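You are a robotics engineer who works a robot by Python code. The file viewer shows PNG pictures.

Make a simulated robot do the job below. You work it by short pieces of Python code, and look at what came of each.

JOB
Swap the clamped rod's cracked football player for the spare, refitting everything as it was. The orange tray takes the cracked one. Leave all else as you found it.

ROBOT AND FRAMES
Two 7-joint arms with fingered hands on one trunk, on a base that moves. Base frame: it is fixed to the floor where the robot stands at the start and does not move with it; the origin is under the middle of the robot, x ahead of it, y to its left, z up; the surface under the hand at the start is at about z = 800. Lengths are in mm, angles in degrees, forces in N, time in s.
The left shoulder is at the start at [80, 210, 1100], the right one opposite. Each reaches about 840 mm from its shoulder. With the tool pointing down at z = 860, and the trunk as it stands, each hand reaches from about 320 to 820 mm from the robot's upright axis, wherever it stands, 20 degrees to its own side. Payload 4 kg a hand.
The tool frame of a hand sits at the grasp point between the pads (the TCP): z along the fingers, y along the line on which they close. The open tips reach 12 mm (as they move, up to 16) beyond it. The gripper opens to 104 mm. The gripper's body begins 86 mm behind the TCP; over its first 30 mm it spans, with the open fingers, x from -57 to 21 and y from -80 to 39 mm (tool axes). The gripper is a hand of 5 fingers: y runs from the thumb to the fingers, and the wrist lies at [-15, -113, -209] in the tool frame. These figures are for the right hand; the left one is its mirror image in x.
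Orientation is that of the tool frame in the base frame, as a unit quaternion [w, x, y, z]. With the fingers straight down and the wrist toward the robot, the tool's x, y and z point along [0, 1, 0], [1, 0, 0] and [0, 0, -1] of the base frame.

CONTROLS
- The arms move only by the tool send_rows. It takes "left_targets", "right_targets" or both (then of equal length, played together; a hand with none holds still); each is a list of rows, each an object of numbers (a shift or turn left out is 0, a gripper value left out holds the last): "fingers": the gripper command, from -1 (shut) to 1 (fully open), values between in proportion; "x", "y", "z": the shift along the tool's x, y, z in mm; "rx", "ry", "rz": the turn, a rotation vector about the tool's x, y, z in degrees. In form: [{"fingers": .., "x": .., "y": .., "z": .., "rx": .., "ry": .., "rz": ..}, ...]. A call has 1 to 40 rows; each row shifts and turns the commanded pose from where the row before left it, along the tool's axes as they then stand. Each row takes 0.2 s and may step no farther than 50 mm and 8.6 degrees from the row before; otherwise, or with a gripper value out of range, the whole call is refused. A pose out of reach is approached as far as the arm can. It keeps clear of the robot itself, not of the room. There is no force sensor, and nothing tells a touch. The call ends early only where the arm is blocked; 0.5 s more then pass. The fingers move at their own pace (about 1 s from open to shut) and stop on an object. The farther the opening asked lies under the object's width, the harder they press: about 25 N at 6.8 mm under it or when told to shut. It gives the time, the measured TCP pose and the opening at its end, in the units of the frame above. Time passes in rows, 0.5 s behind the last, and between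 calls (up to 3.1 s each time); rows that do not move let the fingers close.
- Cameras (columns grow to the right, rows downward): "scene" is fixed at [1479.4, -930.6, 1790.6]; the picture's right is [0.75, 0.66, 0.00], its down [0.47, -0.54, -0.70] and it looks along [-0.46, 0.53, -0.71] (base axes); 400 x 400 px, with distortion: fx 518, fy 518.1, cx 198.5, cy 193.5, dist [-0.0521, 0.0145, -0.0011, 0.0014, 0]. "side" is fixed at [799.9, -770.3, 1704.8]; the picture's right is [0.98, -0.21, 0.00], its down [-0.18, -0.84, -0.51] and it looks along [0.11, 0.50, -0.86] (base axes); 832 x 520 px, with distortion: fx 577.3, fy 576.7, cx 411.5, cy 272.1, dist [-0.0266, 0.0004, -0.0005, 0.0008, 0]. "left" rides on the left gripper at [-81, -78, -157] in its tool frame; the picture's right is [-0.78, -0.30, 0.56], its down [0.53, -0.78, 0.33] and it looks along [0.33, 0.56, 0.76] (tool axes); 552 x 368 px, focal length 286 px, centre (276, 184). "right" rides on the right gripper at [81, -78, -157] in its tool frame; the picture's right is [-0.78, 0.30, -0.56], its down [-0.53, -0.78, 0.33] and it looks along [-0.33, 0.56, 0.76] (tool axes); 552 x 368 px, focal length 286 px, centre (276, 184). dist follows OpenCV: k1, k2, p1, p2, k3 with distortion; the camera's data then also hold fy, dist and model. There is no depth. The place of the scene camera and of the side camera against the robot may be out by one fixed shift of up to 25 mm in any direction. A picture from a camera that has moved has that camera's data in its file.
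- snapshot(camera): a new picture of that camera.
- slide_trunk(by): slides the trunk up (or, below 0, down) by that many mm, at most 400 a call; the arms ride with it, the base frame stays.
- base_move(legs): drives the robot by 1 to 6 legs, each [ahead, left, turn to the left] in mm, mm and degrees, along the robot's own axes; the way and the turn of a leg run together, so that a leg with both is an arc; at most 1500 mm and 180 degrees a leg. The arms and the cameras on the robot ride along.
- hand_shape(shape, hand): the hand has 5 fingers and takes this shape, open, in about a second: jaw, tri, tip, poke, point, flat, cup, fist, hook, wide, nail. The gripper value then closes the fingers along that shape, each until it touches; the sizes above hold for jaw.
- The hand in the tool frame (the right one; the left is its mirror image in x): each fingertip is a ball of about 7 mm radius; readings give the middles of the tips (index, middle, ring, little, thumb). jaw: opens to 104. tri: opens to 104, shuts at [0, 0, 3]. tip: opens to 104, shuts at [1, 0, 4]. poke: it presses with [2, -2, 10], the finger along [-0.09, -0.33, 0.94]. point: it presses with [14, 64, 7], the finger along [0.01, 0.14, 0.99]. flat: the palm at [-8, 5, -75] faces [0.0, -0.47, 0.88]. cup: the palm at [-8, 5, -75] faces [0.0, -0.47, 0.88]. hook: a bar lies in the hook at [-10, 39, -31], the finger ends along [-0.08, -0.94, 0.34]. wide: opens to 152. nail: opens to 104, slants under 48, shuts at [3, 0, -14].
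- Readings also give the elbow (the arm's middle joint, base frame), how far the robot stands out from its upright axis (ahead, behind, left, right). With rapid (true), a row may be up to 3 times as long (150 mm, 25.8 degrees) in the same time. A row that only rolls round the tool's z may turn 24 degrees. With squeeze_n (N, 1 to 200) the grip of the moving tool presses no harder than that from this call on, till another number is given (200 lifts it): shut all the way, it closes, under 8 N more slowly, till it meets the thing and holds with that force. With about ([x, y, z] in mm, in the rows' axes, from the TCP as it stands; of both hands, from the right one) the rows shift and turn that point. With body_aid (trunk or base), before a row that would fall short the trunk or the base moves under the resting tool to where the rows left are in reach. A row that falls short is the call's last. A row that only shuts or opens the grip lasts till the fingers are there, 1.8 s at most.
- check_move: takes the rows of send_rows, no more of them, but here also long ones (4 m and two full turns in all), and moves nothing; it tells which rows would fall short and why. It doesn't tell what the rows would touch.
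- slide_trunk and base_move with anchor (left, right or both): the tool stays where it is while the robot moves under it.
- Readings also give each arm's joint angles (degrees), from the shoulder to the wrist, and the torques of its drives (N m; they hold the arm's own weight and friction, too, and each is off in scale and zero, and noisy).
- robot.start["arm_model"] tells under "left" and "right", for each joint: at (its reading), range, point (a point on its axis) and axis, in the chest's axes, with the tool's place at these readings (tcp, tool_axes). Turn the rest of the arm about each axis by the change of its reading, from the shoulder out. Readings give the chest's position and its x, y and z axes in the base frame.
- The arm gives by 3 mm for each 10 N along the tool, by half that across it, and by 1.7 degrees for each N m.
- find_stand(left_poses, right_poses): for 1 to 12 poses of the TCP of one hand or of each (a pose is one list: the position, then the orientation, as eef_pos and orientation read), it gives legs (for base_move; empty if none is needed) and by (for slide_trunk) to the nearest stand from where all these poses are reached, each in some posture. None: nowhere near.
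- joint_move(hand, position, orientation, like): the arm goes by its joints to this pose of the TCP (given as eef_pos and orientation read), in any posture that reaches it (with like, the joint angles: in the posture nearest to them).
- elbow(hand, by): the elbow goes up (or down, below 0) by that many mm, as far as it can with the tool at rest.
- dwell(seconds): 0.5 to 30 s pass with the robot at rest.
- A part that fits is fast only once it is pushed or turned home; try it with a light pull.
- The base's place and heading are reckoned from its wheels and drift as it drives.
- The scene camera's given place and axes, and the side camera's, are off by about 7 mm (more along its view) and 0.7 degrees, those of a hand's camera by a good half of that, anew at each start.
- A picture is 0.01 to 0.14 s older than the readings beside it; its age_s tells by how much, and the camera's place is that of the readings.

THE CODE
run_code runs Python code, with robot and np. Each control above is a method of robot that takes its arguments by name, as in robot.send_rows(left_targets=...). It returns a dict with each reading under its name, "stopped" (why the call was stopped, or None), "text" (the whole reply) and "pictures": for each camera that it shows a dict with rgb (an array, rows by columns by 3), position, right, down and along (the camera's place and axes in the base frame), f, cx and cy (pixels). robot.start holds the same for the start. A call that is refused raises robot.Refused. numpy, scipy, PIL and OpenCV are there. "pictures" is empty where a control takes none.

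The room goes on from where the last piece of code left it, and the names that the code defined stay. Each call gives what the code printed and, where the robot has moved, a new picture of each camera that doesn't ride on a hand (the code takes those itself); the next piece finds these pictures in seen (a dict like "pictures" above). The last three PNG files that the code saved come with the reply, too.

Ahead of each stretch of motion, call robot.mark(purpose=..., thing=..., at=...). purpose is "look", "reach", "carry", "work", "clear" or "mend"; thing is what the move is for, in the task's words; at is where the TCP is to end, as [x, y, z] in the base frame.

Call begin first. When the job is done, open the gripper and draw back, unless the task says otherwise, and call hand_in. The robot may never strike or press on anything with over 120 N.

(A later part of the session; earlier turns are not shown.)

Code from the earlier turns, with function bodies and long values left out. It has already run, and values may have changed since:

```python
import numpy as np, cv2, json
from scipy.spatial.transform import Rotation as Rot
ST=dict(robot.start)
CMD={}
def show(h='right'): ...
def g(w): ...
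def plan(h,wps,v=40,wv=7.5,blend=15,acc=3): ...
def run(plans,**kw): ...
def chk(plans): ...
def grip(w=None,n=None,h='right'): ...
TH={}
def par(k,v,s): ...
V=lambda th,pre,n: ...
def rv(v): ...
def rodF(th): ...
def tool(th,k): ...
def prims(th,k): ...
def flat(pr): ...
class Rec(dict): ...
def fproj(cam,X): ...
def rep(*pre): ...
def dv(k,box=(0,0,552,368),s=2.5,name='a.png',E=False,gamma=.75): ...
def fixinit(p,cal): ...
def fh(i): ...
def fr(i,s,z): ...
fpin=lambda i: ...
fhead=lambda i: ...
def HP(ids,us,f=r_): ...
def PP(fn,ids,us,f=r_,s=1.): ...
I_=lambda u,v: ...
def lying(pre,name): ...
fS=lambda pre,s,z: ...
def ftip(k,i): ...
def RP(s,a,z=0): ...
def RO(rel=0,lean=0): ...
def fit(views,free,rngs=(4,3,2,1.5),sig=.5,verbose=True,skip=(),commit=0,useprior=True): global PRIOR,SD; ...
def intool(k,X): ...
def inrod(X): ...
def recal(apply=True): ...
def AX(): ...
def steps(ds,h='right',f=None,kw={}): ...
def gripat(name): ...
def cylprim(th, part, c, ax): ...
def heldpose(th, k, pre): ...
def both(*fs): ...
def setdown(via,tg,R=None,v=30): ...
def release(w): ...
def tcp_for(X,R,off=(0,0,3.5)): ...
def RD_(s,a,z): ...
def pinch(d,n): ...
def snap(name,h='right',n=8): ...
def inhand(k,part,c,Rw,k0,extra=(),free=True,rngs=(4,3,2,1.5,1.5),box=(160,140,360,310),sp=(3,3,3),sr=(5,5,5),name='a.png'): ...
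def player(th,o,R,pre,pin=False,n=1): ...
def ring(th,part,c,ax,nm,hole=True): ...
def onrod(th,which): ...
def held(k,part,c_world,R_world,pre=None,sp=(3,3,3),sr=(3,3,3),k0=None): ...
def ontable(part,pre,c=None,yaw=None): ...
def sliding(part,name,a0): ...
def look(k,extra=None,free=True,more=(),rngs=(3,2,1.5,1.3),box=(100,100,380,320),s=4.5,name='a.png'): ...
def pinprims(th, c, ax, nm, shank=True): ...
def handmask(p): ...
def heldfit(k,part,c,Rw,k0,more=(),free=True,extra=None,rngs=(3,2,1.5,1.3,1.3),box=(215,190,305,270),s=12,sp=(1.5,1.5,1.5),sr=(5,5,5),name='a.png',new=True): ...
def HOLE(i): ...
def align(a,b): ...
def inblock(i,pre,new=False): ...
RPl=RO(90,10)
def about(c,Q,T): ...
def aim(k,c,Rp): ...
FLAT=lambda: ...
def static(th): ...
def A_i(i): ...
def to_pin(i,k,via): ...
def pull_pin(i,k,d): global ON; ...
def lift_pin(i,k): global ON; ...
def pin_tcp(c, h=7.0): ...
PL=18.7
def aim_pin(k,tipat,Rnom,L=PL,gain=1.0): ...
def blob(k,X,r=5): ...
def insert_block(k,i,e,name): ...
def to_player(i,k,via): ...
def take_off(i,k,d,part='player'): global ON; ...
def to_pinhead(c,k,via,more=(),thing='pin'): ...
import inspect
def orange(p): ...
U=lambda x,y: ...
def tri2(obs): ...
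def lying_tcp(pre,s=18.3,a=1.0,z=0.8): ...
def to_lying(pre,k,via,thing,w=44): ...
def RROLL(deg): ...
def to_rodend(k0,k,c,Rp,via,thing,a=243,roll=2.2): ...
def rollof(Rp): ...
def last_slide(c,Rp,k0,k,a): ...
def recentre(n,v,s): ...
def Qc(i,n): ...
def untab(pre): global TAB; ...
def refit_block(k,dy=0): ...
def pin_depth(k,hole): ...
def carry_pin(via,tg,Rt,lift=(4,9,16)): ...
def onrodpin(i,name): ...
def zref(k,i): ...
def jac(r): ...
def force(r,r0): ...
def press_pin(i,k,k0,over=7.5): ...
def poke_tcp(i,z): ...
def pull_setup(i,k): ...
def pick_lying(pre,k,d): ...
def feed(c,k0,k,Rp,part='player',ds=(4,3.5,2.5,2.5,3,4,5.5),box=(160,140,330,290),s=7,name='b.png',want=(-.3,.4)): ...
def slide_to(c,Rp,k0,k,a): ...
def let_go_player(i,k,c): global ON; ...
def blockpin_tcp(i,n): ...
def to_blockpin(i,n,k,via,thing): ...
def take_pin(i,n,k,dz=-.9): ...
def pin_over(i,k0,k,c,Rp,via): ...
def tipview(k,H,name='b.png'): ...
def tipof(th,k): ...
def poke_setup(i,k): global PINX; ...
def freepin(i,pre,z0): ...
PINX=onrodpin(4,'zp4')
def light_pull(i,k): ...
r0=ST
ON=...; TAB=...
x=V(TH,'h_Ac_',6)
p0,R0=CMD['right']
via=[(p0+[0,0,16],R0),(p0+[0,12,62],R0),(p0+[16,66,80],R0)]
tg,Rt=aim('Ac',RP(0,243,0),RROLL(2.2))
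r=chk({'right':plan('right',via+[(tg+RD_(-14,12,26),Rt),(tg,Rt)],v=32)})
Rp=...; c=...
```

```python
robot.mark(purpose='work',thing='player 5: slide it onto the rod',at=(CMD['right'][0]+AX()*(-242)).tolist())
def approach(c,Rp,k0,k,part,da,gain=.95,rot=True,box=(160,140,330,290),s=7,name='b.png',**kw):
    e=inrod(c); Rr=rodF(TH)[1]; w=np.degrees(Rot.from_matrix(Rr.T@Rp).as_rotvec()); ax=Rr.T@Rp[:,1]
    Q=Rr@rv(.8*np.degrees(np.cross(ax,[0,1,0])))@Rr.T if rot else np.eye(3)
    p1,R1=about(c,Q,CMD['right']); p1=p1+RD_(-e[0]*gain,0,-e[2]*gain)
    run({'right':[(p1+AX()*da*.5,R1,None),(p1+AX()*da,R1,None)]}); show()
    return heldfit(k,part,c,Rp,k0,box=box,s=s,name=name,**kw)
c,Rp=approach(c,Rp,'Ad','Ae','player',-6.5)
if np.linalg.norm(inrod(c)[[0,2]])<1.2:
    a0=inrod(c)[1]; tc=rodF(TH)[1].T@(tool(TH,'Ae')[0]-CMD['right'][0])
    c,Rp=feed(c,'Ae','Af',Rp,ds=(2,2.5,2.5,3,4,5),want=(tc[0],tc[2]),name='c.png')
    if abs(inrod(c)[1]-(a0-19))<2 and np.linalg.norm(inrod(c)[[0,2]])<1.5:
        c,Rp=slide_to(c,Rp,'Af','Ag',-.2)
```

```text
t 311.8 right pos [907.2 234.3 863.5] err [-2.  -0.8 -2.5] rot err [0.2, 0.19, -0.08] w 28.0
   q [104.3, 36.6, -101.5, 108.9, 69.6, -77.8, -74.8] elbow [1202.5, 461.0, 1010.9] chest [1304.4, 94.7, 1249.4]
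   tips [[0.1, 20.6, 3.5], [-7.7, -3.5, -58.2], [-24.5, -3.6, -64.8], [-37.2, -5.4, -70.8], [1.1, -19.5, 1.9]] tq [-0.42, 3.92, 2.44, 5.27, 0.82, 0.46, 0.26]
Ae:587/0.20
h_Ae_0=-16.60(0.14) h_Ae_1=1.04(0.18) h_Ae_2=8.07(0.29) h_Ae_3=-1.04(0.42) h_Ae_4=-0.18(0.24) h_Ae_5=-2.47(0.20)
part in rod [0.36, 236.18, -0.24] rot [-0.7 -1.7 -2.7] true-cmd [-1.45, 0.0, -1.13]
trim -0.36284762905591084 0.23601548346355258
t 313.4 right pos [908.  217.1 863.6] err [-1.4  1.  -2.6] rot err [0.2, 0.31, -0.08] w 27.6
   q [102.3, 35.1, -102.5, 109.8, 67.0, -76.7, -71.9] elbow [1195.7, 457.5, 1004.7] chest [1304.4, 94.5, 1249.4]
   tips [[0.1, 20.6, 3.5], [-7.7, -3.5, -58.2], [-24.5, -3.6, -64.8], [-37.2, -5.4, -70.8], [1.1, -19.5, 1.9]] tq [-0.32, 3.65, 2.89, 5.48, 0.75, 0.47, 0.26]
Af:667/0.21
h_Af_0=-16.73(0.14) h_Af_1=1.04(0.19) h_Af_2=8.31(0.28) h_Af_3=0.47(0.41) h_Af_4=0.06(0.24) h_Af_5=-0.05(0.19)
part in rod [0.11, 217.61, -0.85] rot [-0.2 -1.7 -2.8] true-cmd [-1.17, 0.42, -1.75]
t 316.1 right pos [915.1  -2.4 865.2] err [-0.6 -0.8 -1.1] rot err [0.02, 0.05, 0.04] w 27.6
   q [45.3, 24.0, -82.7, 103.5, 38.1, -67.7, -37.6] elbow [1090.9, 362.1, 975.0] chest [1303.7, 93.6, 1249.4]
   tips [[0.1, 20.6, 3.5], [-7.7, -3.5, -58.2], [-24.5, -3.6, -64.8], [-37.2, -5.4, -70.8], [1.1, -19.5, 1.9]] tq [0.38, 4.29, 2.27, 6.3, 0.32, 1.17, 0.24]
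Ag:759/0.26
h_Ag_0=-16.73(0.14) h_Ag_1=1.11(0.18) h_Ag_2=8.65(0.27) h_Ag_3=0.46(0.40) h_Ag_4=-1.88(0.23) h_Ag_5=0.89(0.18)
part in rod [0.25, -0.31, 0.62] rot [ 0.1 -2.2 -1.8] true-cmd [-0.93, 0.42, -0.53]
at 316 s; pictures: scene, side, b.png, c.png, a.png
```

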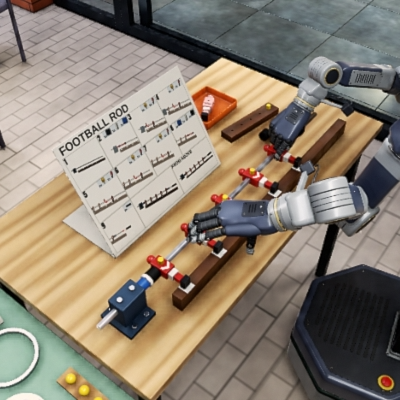

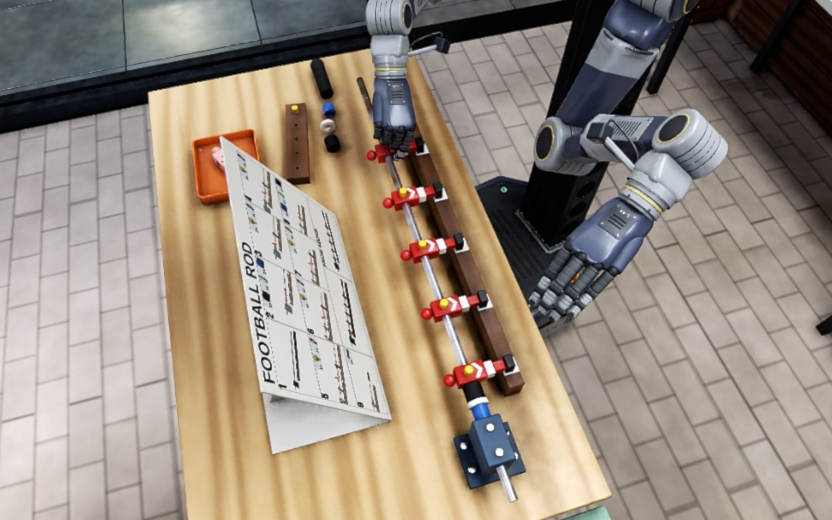

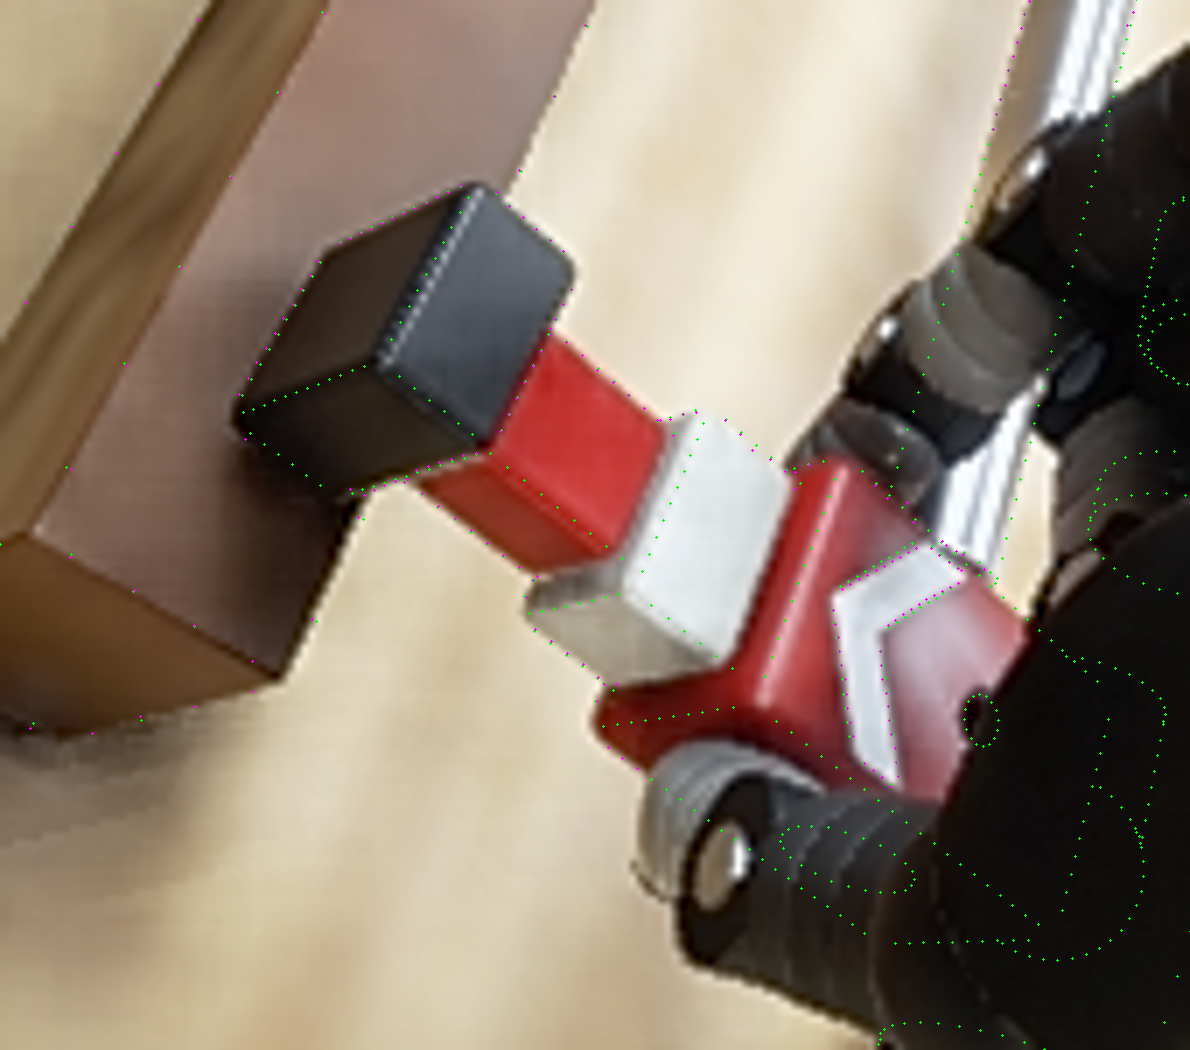

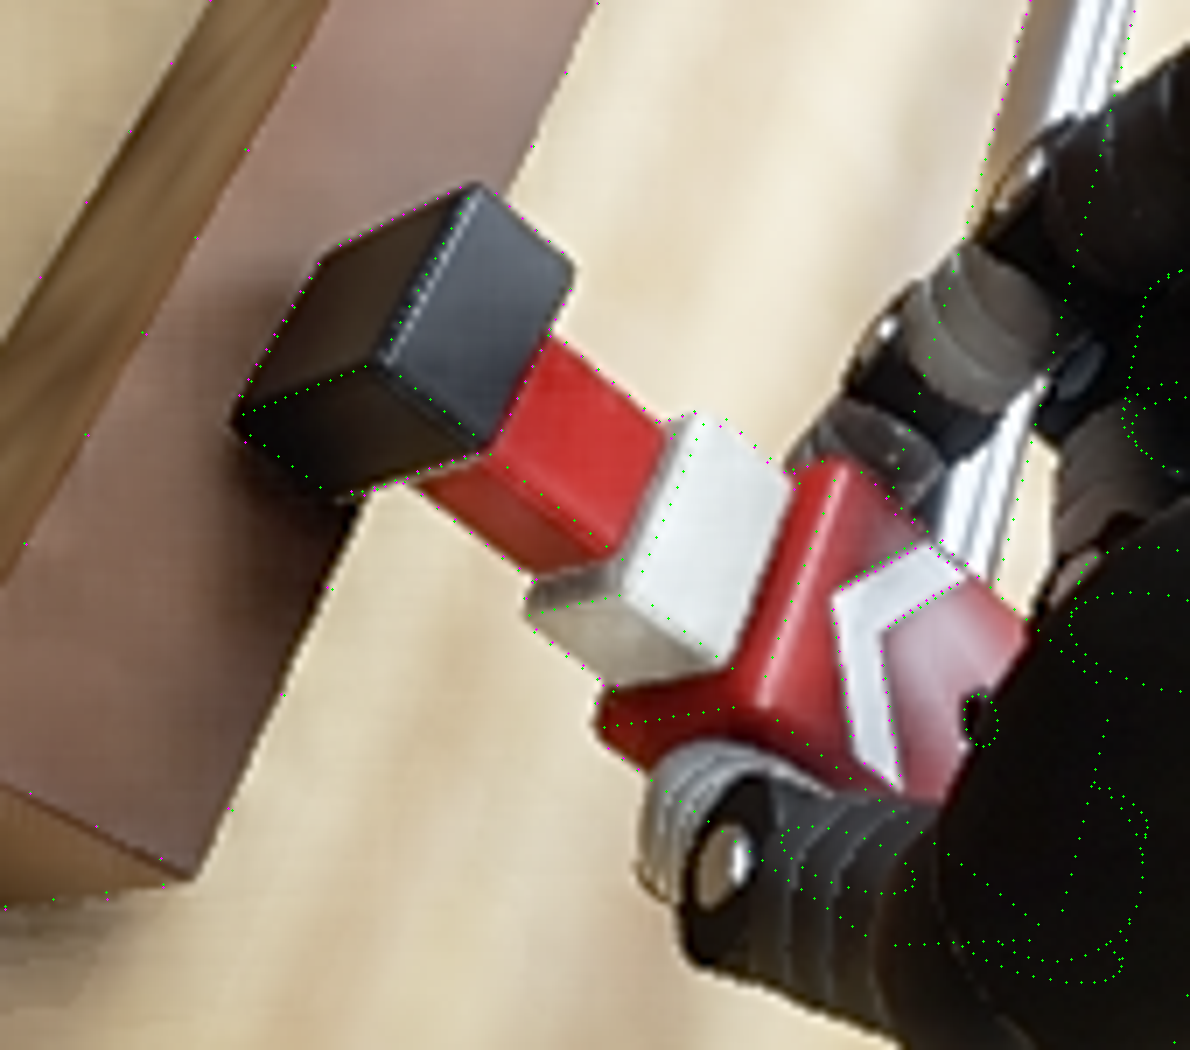

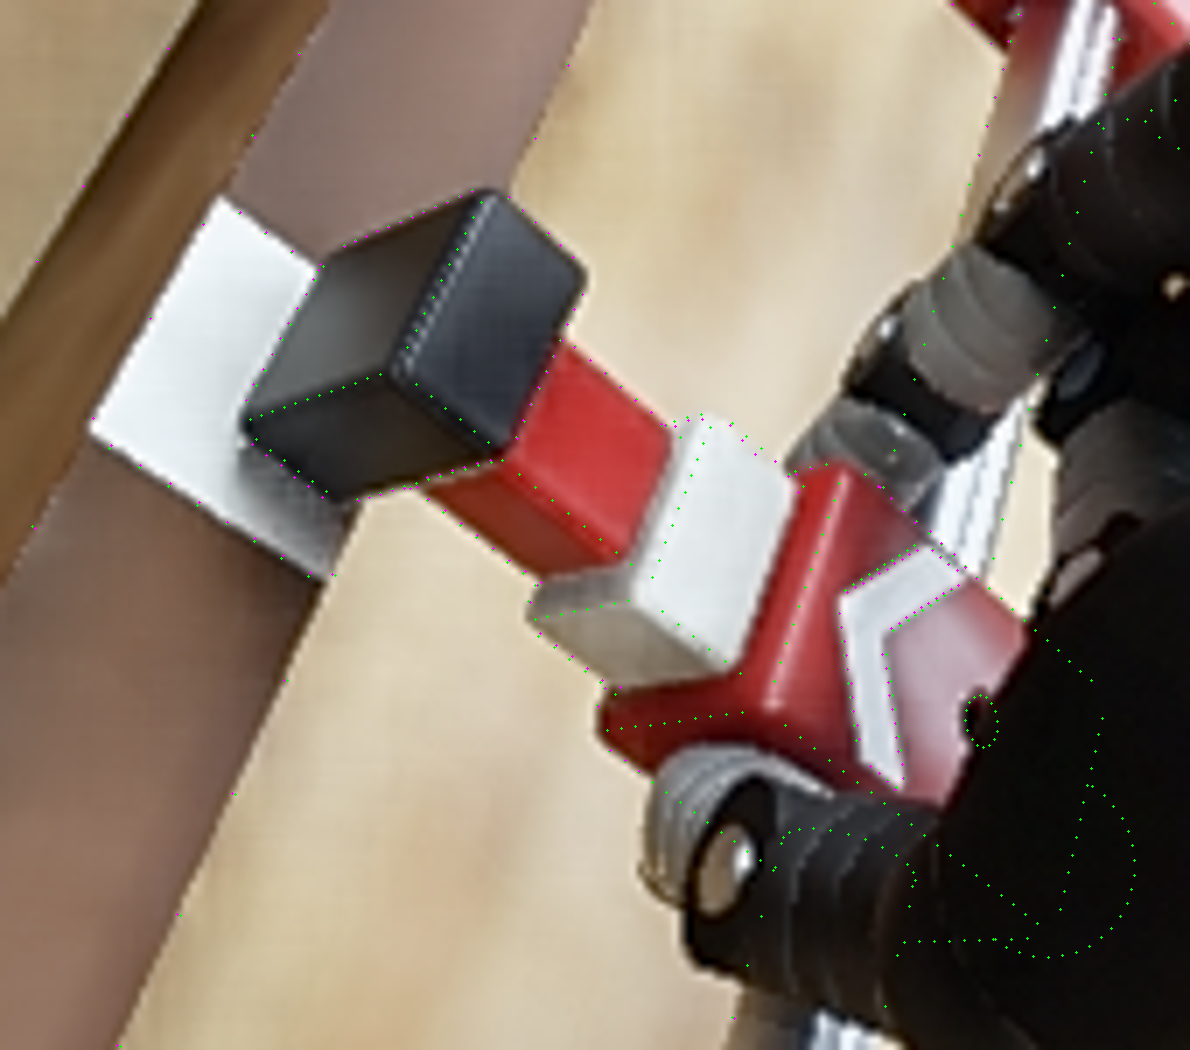

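```python
let_go_player(5,'Ah',c)
c,Rp=None,None
ON0=list(ON); ON=[a for a in ON if a!='P5']
c,Rp=heldfit('Ah','player',RP(0,TH['da5'],0),rodF(TH)[1],None,new=False,box=(160,140,330,290),s=7,name=None); ON=ON0
```

```text
t 318.0 right pos [914.9  -2.2 865.6] err [-0.8 -0.6 -0.8] rot err [0.02, 0.18, 0.04] w 42.3
   q [45.4, 24.0, -82.8, 103.5, 38.1, -67.7, -37.7] elbow [1089.8, 362.3, 975.5] chest [1303.8, 93.6, 1249.4]
   tips [[0.2, 28.1, 4.2], [-9.2, -3.8, -47.4], [-25.3, -6.7, -56.6], [-37.4, -8.2, -62.8], [-0.7, -28.9, 2.9]] tq [0.04, 4.11, 1.83, 5.81, 0.29, 0.86, 0.27]
Ah:676/0.29
Ah pinch in rod [17.38, 0.49, 2.86] true-cmd [-1.21, 0.51, -0.16] [0.06, 0.29, -0.0]
da5=-1.05(0.14) dr5=0.20(0.19)
Ah:781/0.27
h_Ah_0=-16.25(0.13) h_Ah_1=1.40(0.15) h_Ah_2=9.83(0.27) h_Ah_3=0.30(0.35) h_Ah_4=-0.57(0.24) h_Ah_5=-1.46(0.18)
part in rod [0.23, -0.54, -0.26] rot [ 0.3 -0.4 -1.5] true-cmd [-1.17, 0.52, -0.19]
at 318 s; pictures: scene, side, a.png
```

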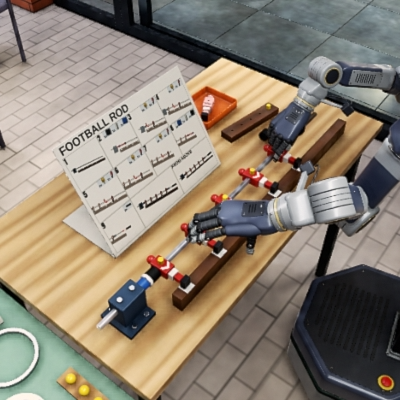

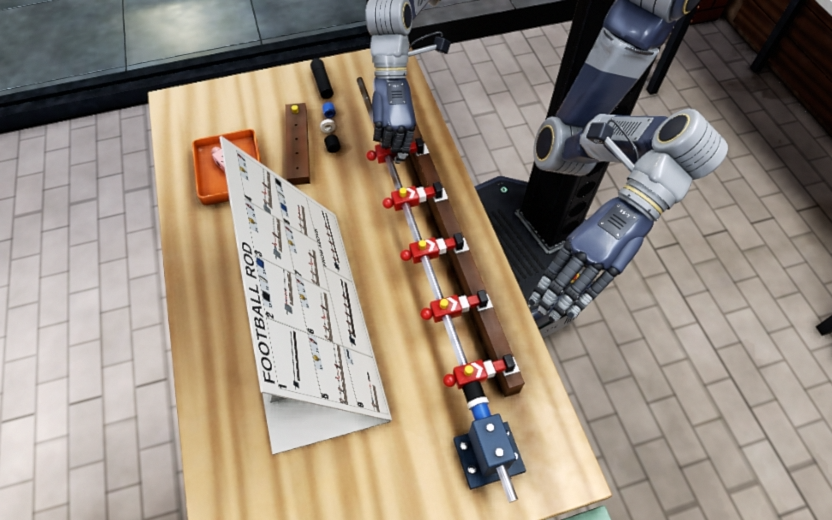

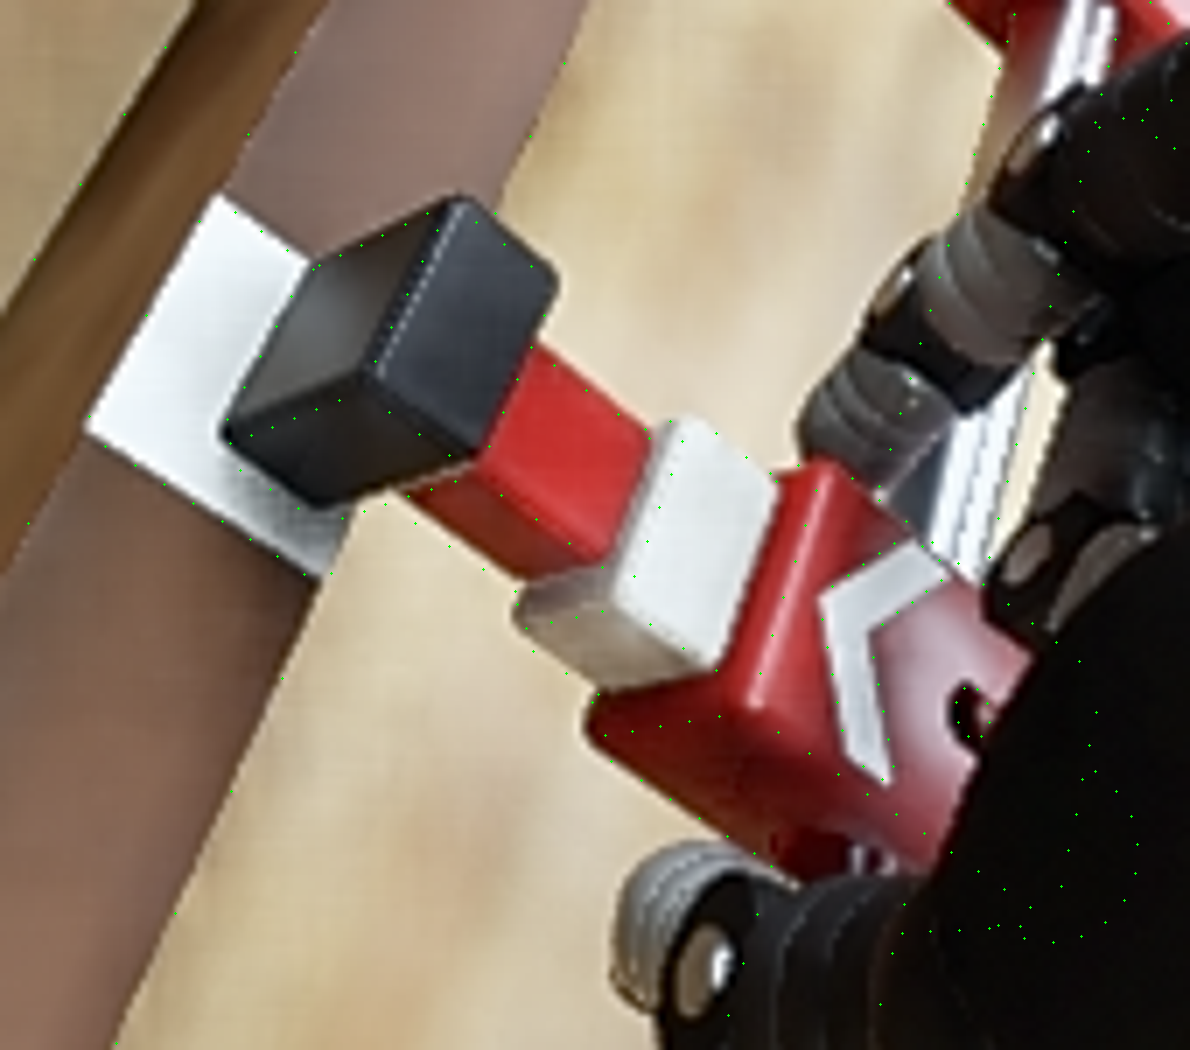

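```python
exec(inspect.getsource(onrod).replace("th.get('dr%d'%i,0),0])","th.get('dr%d'%i,0),th.get('dy%d'%i,0)])"))
par('dy5',-1.5,1.); par('da5',-.5,1.)
p0,R0=CMD['right']; via=[(p0+[0,0,30],R0),(p0+[-14,22,52],RPl)]
r=chk({'right':plan('right',via+[(blockpin_tcp(4,'Q5')+[0,0,36],RPl),(blockpin_tcp(4,'Q5'),RPl)],v=38)})
if 'every row' in r['text']: to_blockpin(4,'Q5','B',via,"player 5's pin")
```

```text
check: every row is in reach
right fingertips at the last pose, as now bent (base frame): [[742.0, 166.0, 831.0], [741.0, 198.0, 882.0], [727.0, 200.0, 895.0], [716.0, 201.0, 903.0], [741.0, 223.0, 832.0]]
t 320.7 right pos [740.8 193.1 843.4] err [-1.9 -0.3  0.3] rot err [-0.12, 0.1, -0.37] w 20.9
   q [52.7, 42.0, -63.6, 72.0, 70.5, -73.9, -79.5] elbow [1040.8, 414.3, 1021.0] chest [1303.3, 94.1, 1248.9]
   tips [[1.4, 13.3, 3.3], [-8.0, -4.2, -48.5], [-25.3, -7.4, -56.4], [-37.4, -8.2, -62.8], [0.5, -14.5, 1.5]] tq [-0.25, 10.3, 3.01, 5.56, 0.64, 0.39, 0.28]
Ba:485/0.20
Ba pinch in rod [-150.19, 199.96, -19.95] true-cmd [-1.54, -0.06, 0.25] [-0.29, 0.23, -0.29]
Q50=-0.55(0.23) Q51=-0.19(0.22) Q52=-0.15(0.34)
[ 1.  -0.1 -7.6]
t 321.6 right pos [742.6 193.4 835.1] err [-0.8  0.  -0.4] rot err [-0.12, 0.1, -0.37] w 22.1
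   q [53.4, 41.8, -65.1, 71.4, 71.0, -72.5, -80.3] elbow [1042.9, 419.2, 1022.1] chest [1303.2, 94.1, 1249.5]
   tips [[-0.4, 17.0, 3.5], [-8.0, -4.3, -47.0], [-25.1, -6.6, -54.8], [-36.4, -8.6, -61.3], [0.0, -18.9, 3.1]] tq [-0.51, 9.62, 3.15, 5.34, 0.78, 0.44, 0.23]
force on hand (s,a,z) [0.3 0.9 0.9]
Bb:491/0.21
Bb pinch in rod [-148.75, 200.48, -27.57] true-cmd [-0.8, 0.54, 0.23] [-0.29, 0.22, -0.33]
Q50=-0.47(0.24) Q51=-0.39(0.21) Q52=-0.29(0.32)
pin in tool [ 2.  -0.1 14. ]
at 322 s; pictures: scene, side, b.png, a.png
```

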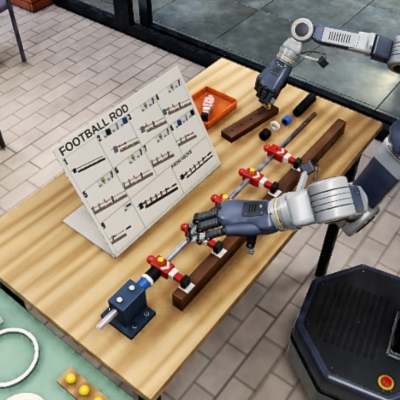

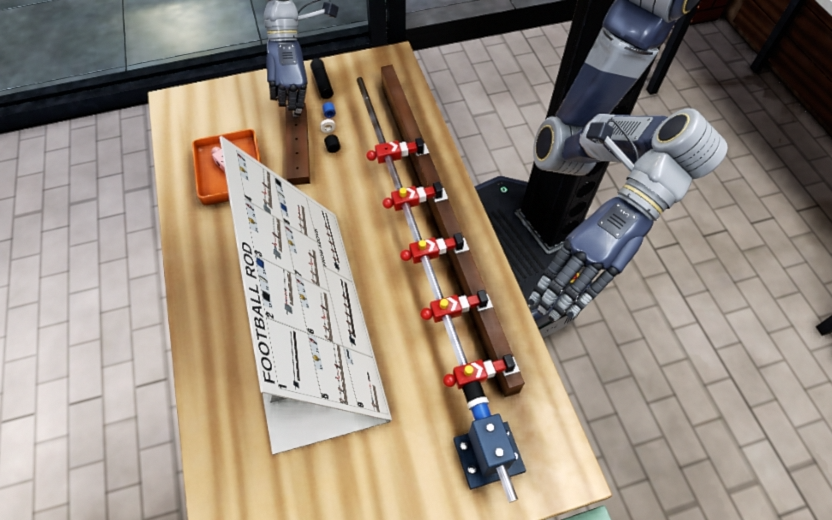

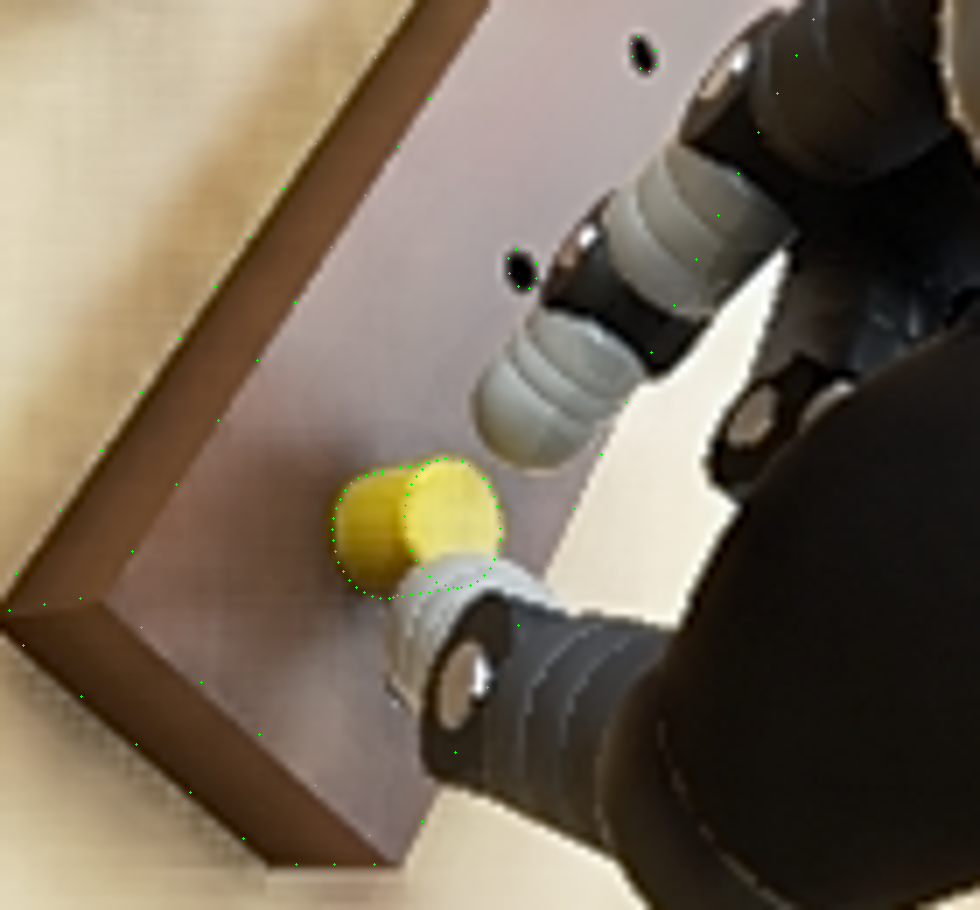

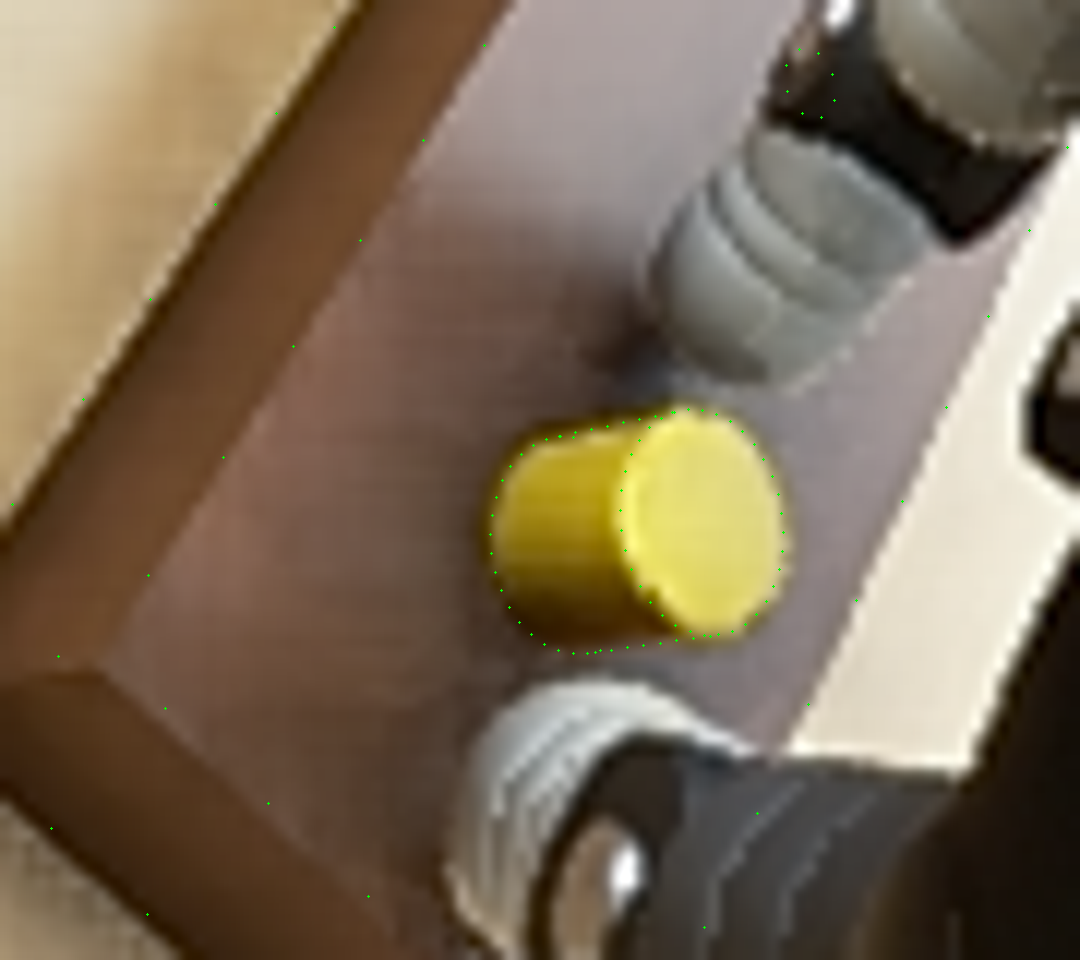

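```python
c,Rp=take_pin(4,'Q5','B',dz=-1.2)
```

```text
t 323.3 right pos [743.2 192.4 834.6] err [-0.2 -1.   0.3] rot err [-0.24, 0.21, -0.36] w 8.5
   q [53.4, 41.7, -65.1, 71.3, 71.0, -72.4, -80.4] elbow [1043.4, 421.5, 1021.5] chest [1303.5, 94.0, 1249.5]
   tips [[0.2, 10.3, 3.9], [-8.2, -3.4, -51.5], [-25.9, -6.3, -60.0], [-36.2, -7.8, -65.7], [-0.2, -12.1, 3.0]] tq [-0.08, 9.65, 2.39, 4.67, 0.43, 0.15, 0.25]
removed 1
t 324.4 right pos [742.4 193.6 844.7] err [-1.   0.2 -1.6] rot err [-0.12, 0.1, -0.37] w 8.7
   q [53.5, 42.3, -64.8, 72.7, 71.0, -73.6, -79.1] elbow [1042.6, 420.5, 1022.2] chest [1304.0, 95.1, 1249.4]
   tips [[0.7, 11.5, 4.2], [-8.1, -2.1, -58.1], [-25.1, -4.9, -65.7], [-36.8, -5.5, -70.0], [0.3, -13.3, 2.9]] tq [0.02, 10.7, 3.3, 5.12, 0.77, 0.34, 0.25]
Bc:519/0.19
h_Bc_0=1.52(0.49) h_Bc_1=-0.69(0.51) h_Bc_2=13.09(0.95) h_Bc_3=1.76(0.80) h_Bc_4=-0.60(0.88) h_Bc_5=-0.00(4.00)
part in rod [-148.71, 201.15, -27.87] rot [ 1.8 -0.4 -1.7] true-cmd [-0.5, 0.56, -1.17]
Bc:519/0.15
B0=731.75(0.10) B1=115.99(0.13) B2=-7.75(0.06)
shift toward camera 0.56 left [-0.1  0.1]
in tool [ 1.7 -0.9 12.7]
[-0.3 -0.2 10.3] [ 1.8 -0.9  0. ]
at 324 s; pictures: scene, side, a.png
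```

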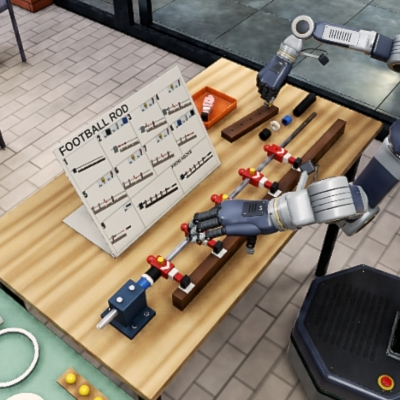

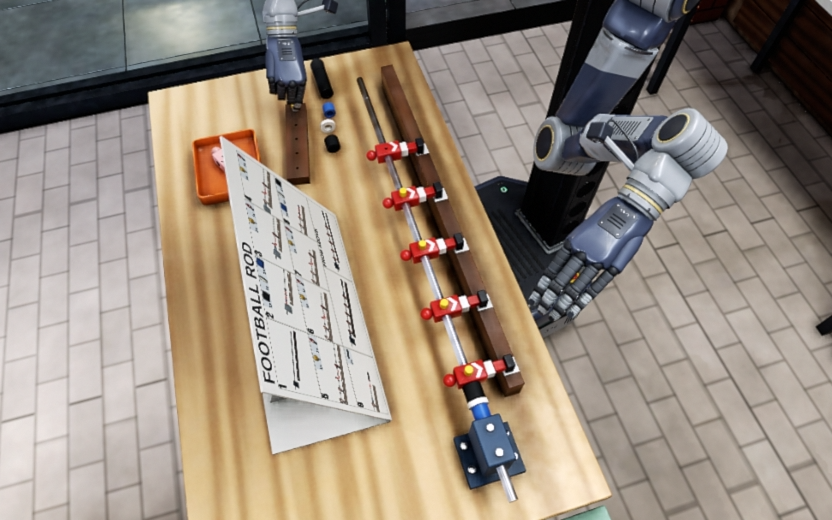

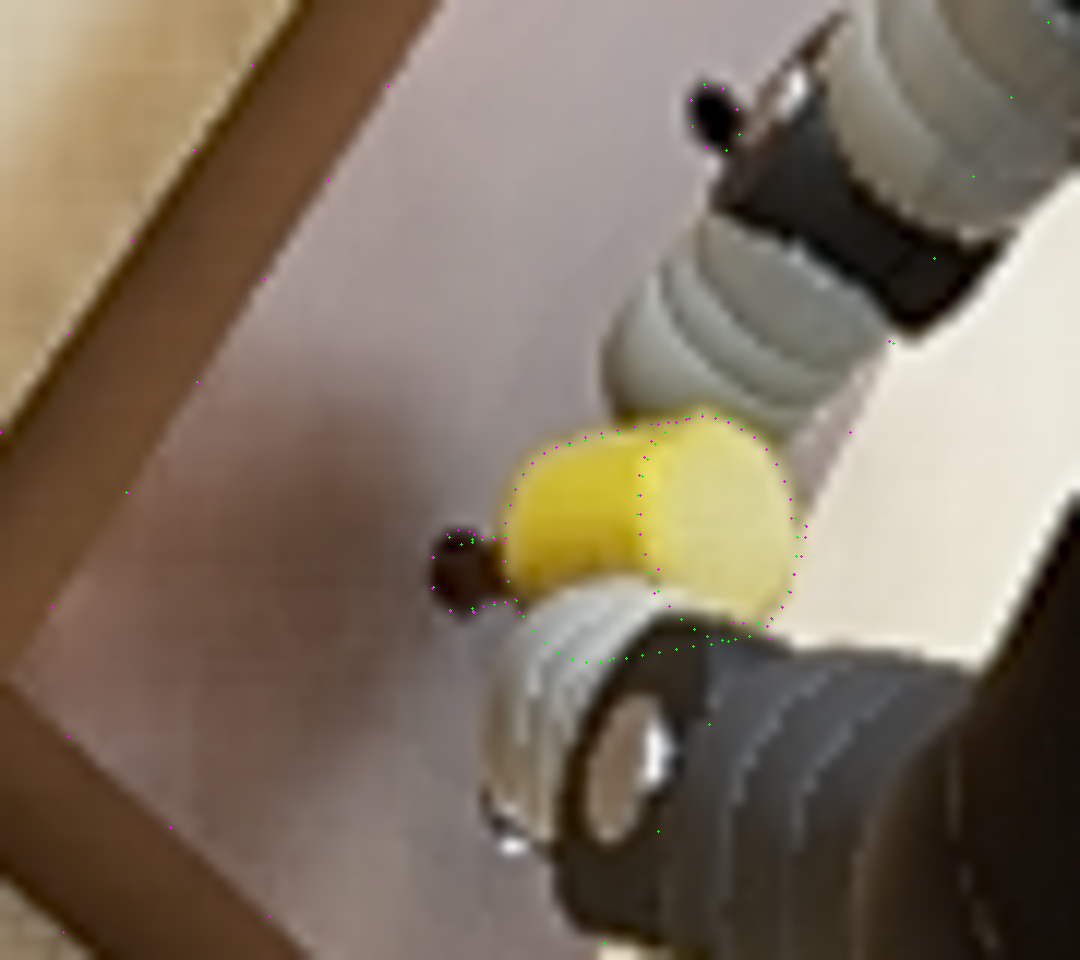

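```python
def pin_over(i,k0,k,c,Rp,via,comp=(1.0,-.4,.5)):
    H=RP(0,A_i(i)+.5*(TH['da%d'%i]+TH['ha%d'%i]),12.8)
    tg,Rt=aim_pin(k0,H+[0,0,4.0],RPl,gain=.8); tg=tg+RD_(*comp)
    robot.mark(purpose='carry',thing="player %d's pin"%i,at=tg.tolist())
    carry_pin(via,tg,Rt)
    c,Rp=heldfit(k,'pin',c,Rp,k0,sp=(.4,.4,.4),sr=(4,4,4),more=('da%d'%i,'dy%d'%i))
    tip=c-Rp[:,2]*PL; hb=blob(k,H,r=4); print('tip',inrod(tip),'hole',inrod(hb)); tipview(k,RP(0,A_i(i)+TH['da%d'%i],12.8)); return c,Rp,tip,hb
p0=CMD['right'][0]
c,Rp,tip,hb=pin_over(5,'Bc','Bd',c,Rp,[(p0+[10,-10,46],None)])
```

```text
t 327.4 right pos [897.5  -3.8 909.7] err [-0.7 -0.3  1. ] rot err [-0.02, -0.08, -0.0] w 7.3
   q [38.0, 33.0, -75.1, 104.7, 45.6, -71.9, -33.7] elbow [1045.3, 363.3, 994.3] chest [1304.4, 94.6, 1249.3]
   tips [[0.7, 11.5, 4.2], [-8.1, -2.1, -58.1], [-25.2, -4.3, -64.9], [-37.2, -5.5, -71.6], [1.2, -12.2, 3.1]] tq [0.04, 5.87, 2.81, 5.28, 0.3, 1.02, 0.24]
Bd:939/0.22
da5=-0.32(0.11) dy5=-1.89(0.13) h_Bd_0=2.38(0.19) h_Bd_1=-0.53(0.19) h_Bd_2=12.90(0.33) h_Bd_3=0.09(0.81) h_Bd_4=-1.06(0.87) h_Bd_5=-0.00(4.00)
part in rod [0.43, -0.21, 37.67] rot [ 0.4 -1.3 -1.4] true-cmd [-1.19, 0.99, 1.97]
tip [ 0.9 -0.1 19. ] hole [ 0.7 -0.1 12.8]
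at 327 s; pictures: scene, side, a.png, b.png
```

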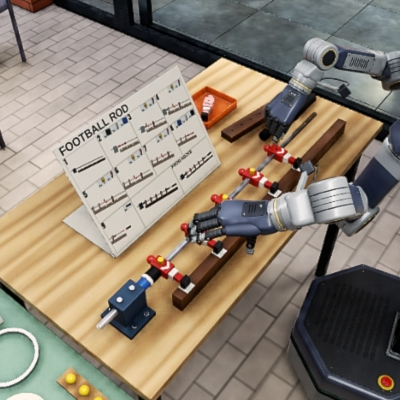

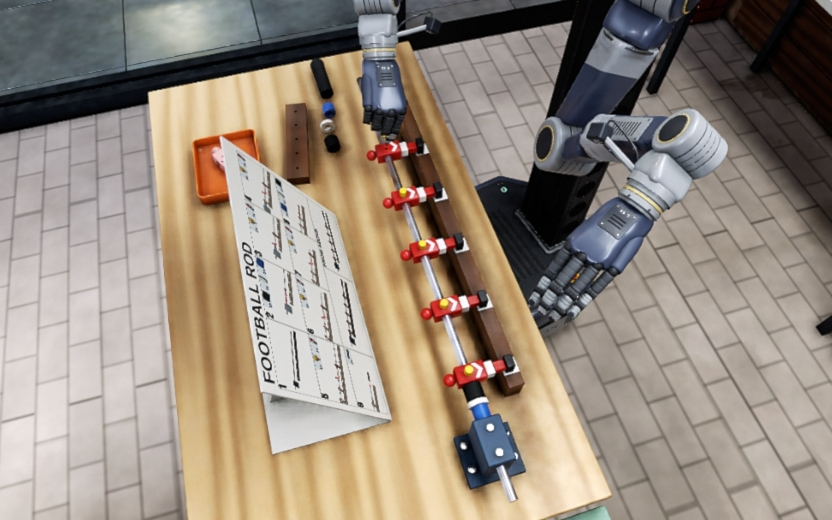

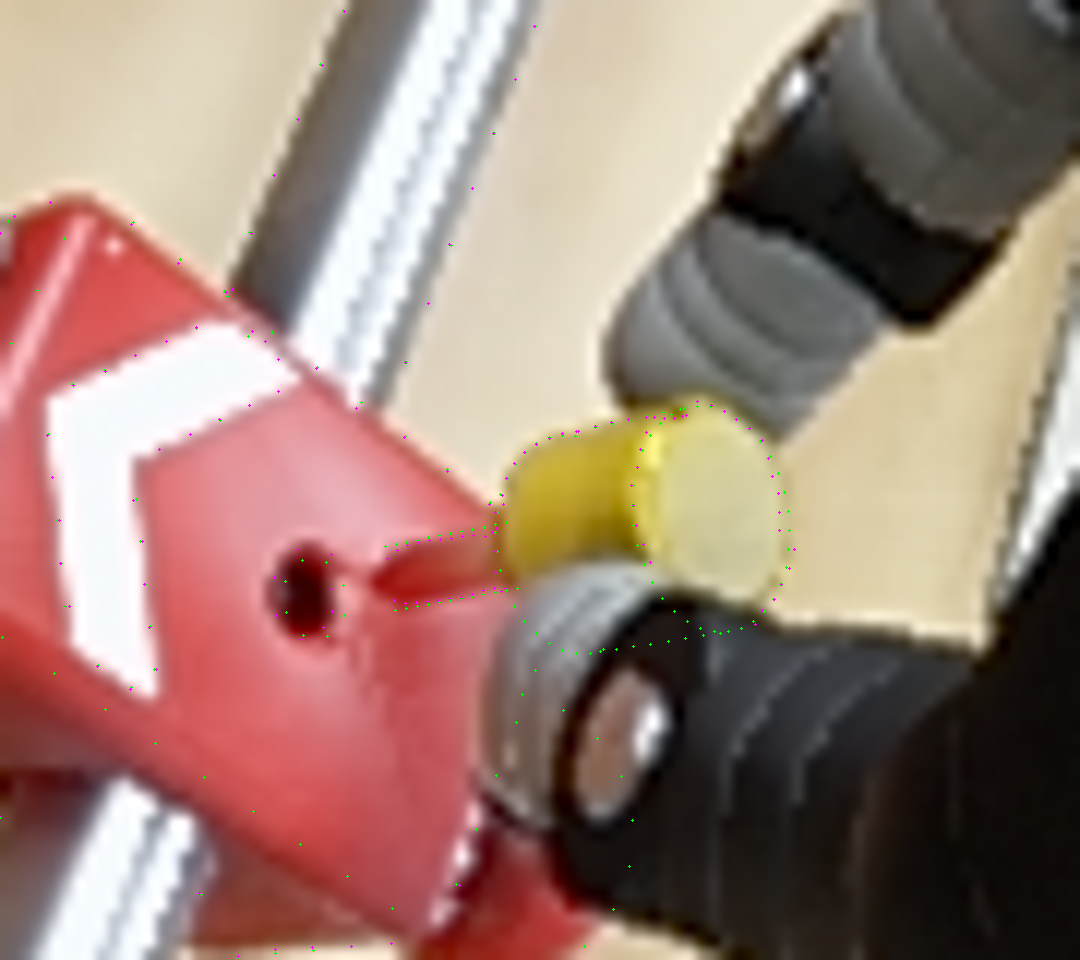

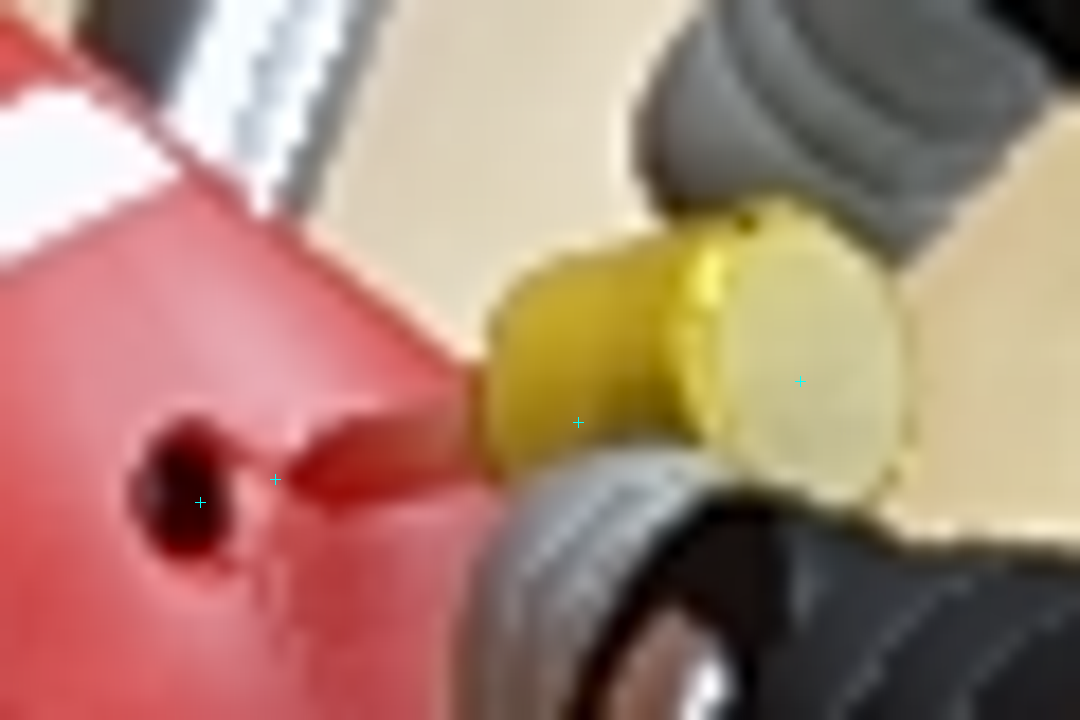

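```python
robot.mark(purpose='work',thing="player 5's pin: put it in and press it home",at=(CMD['right'][0]-[0,0,22]).tolist())
steps([[0,0,-2],[0,0,-2.2]]); r_free=ST
c,Rp=heldfit('Be','pin',c,Rp,'Bd',sp=(.3,.3,.3),sr=(1.5,1.5,1.5),more=('da5',),name=None)
print('tip',inrod(tipof(TH,'Be')),'hole',inrod(blob('Be',RP(.5,-.2,12.8),r=4))); tipview('Be',RP(0,TH['da5'],12.8))
```

```text
t 328.1 right pos [898.   -3.7 904.3] err [-0.2 -0.2 -0.2] rot err [-0.13, 0.04, 0.12] w 7.3
   q [38.7, 32.1, -75.8, 104.3, 45.2, -71.2, -34.7] elbow [1048.5, 365.9, 995.7] chest [1304.1, 92.5, 1248.9]
   tips [[0.7, 11.5, 4.2], [-8.1, -2.1, -58.1], [-25.2, -4.3, -64.9], [-37.2, -5.5, -71.6], [1.2, -12.2, 3.1]] tq [-0.07, 5.81, 2.41, 5.5, 0.3, 0.91, 0.24]
Be:922/0.23
da5=-0.36(0.11) h_Be_0=2.42(0.16) h_Be_1=-0.52(0.15) h_Be_2=12.95(0.25) h_Be_3=0.11(0.72) h_Be_4=-0.11(0.76) h_Be_5=-0.00(1.50)
part in rod [0.27, 0.08, 31.93] rot [ 0.4 -1.3 -1.4] true-cmd [-1.36, 1.31, 0.48]
tip [ 0.7  0.2 13.2] hole [ 0.8 -0.  12.8]
at 328 s; pictures: scene, side, b.png
```

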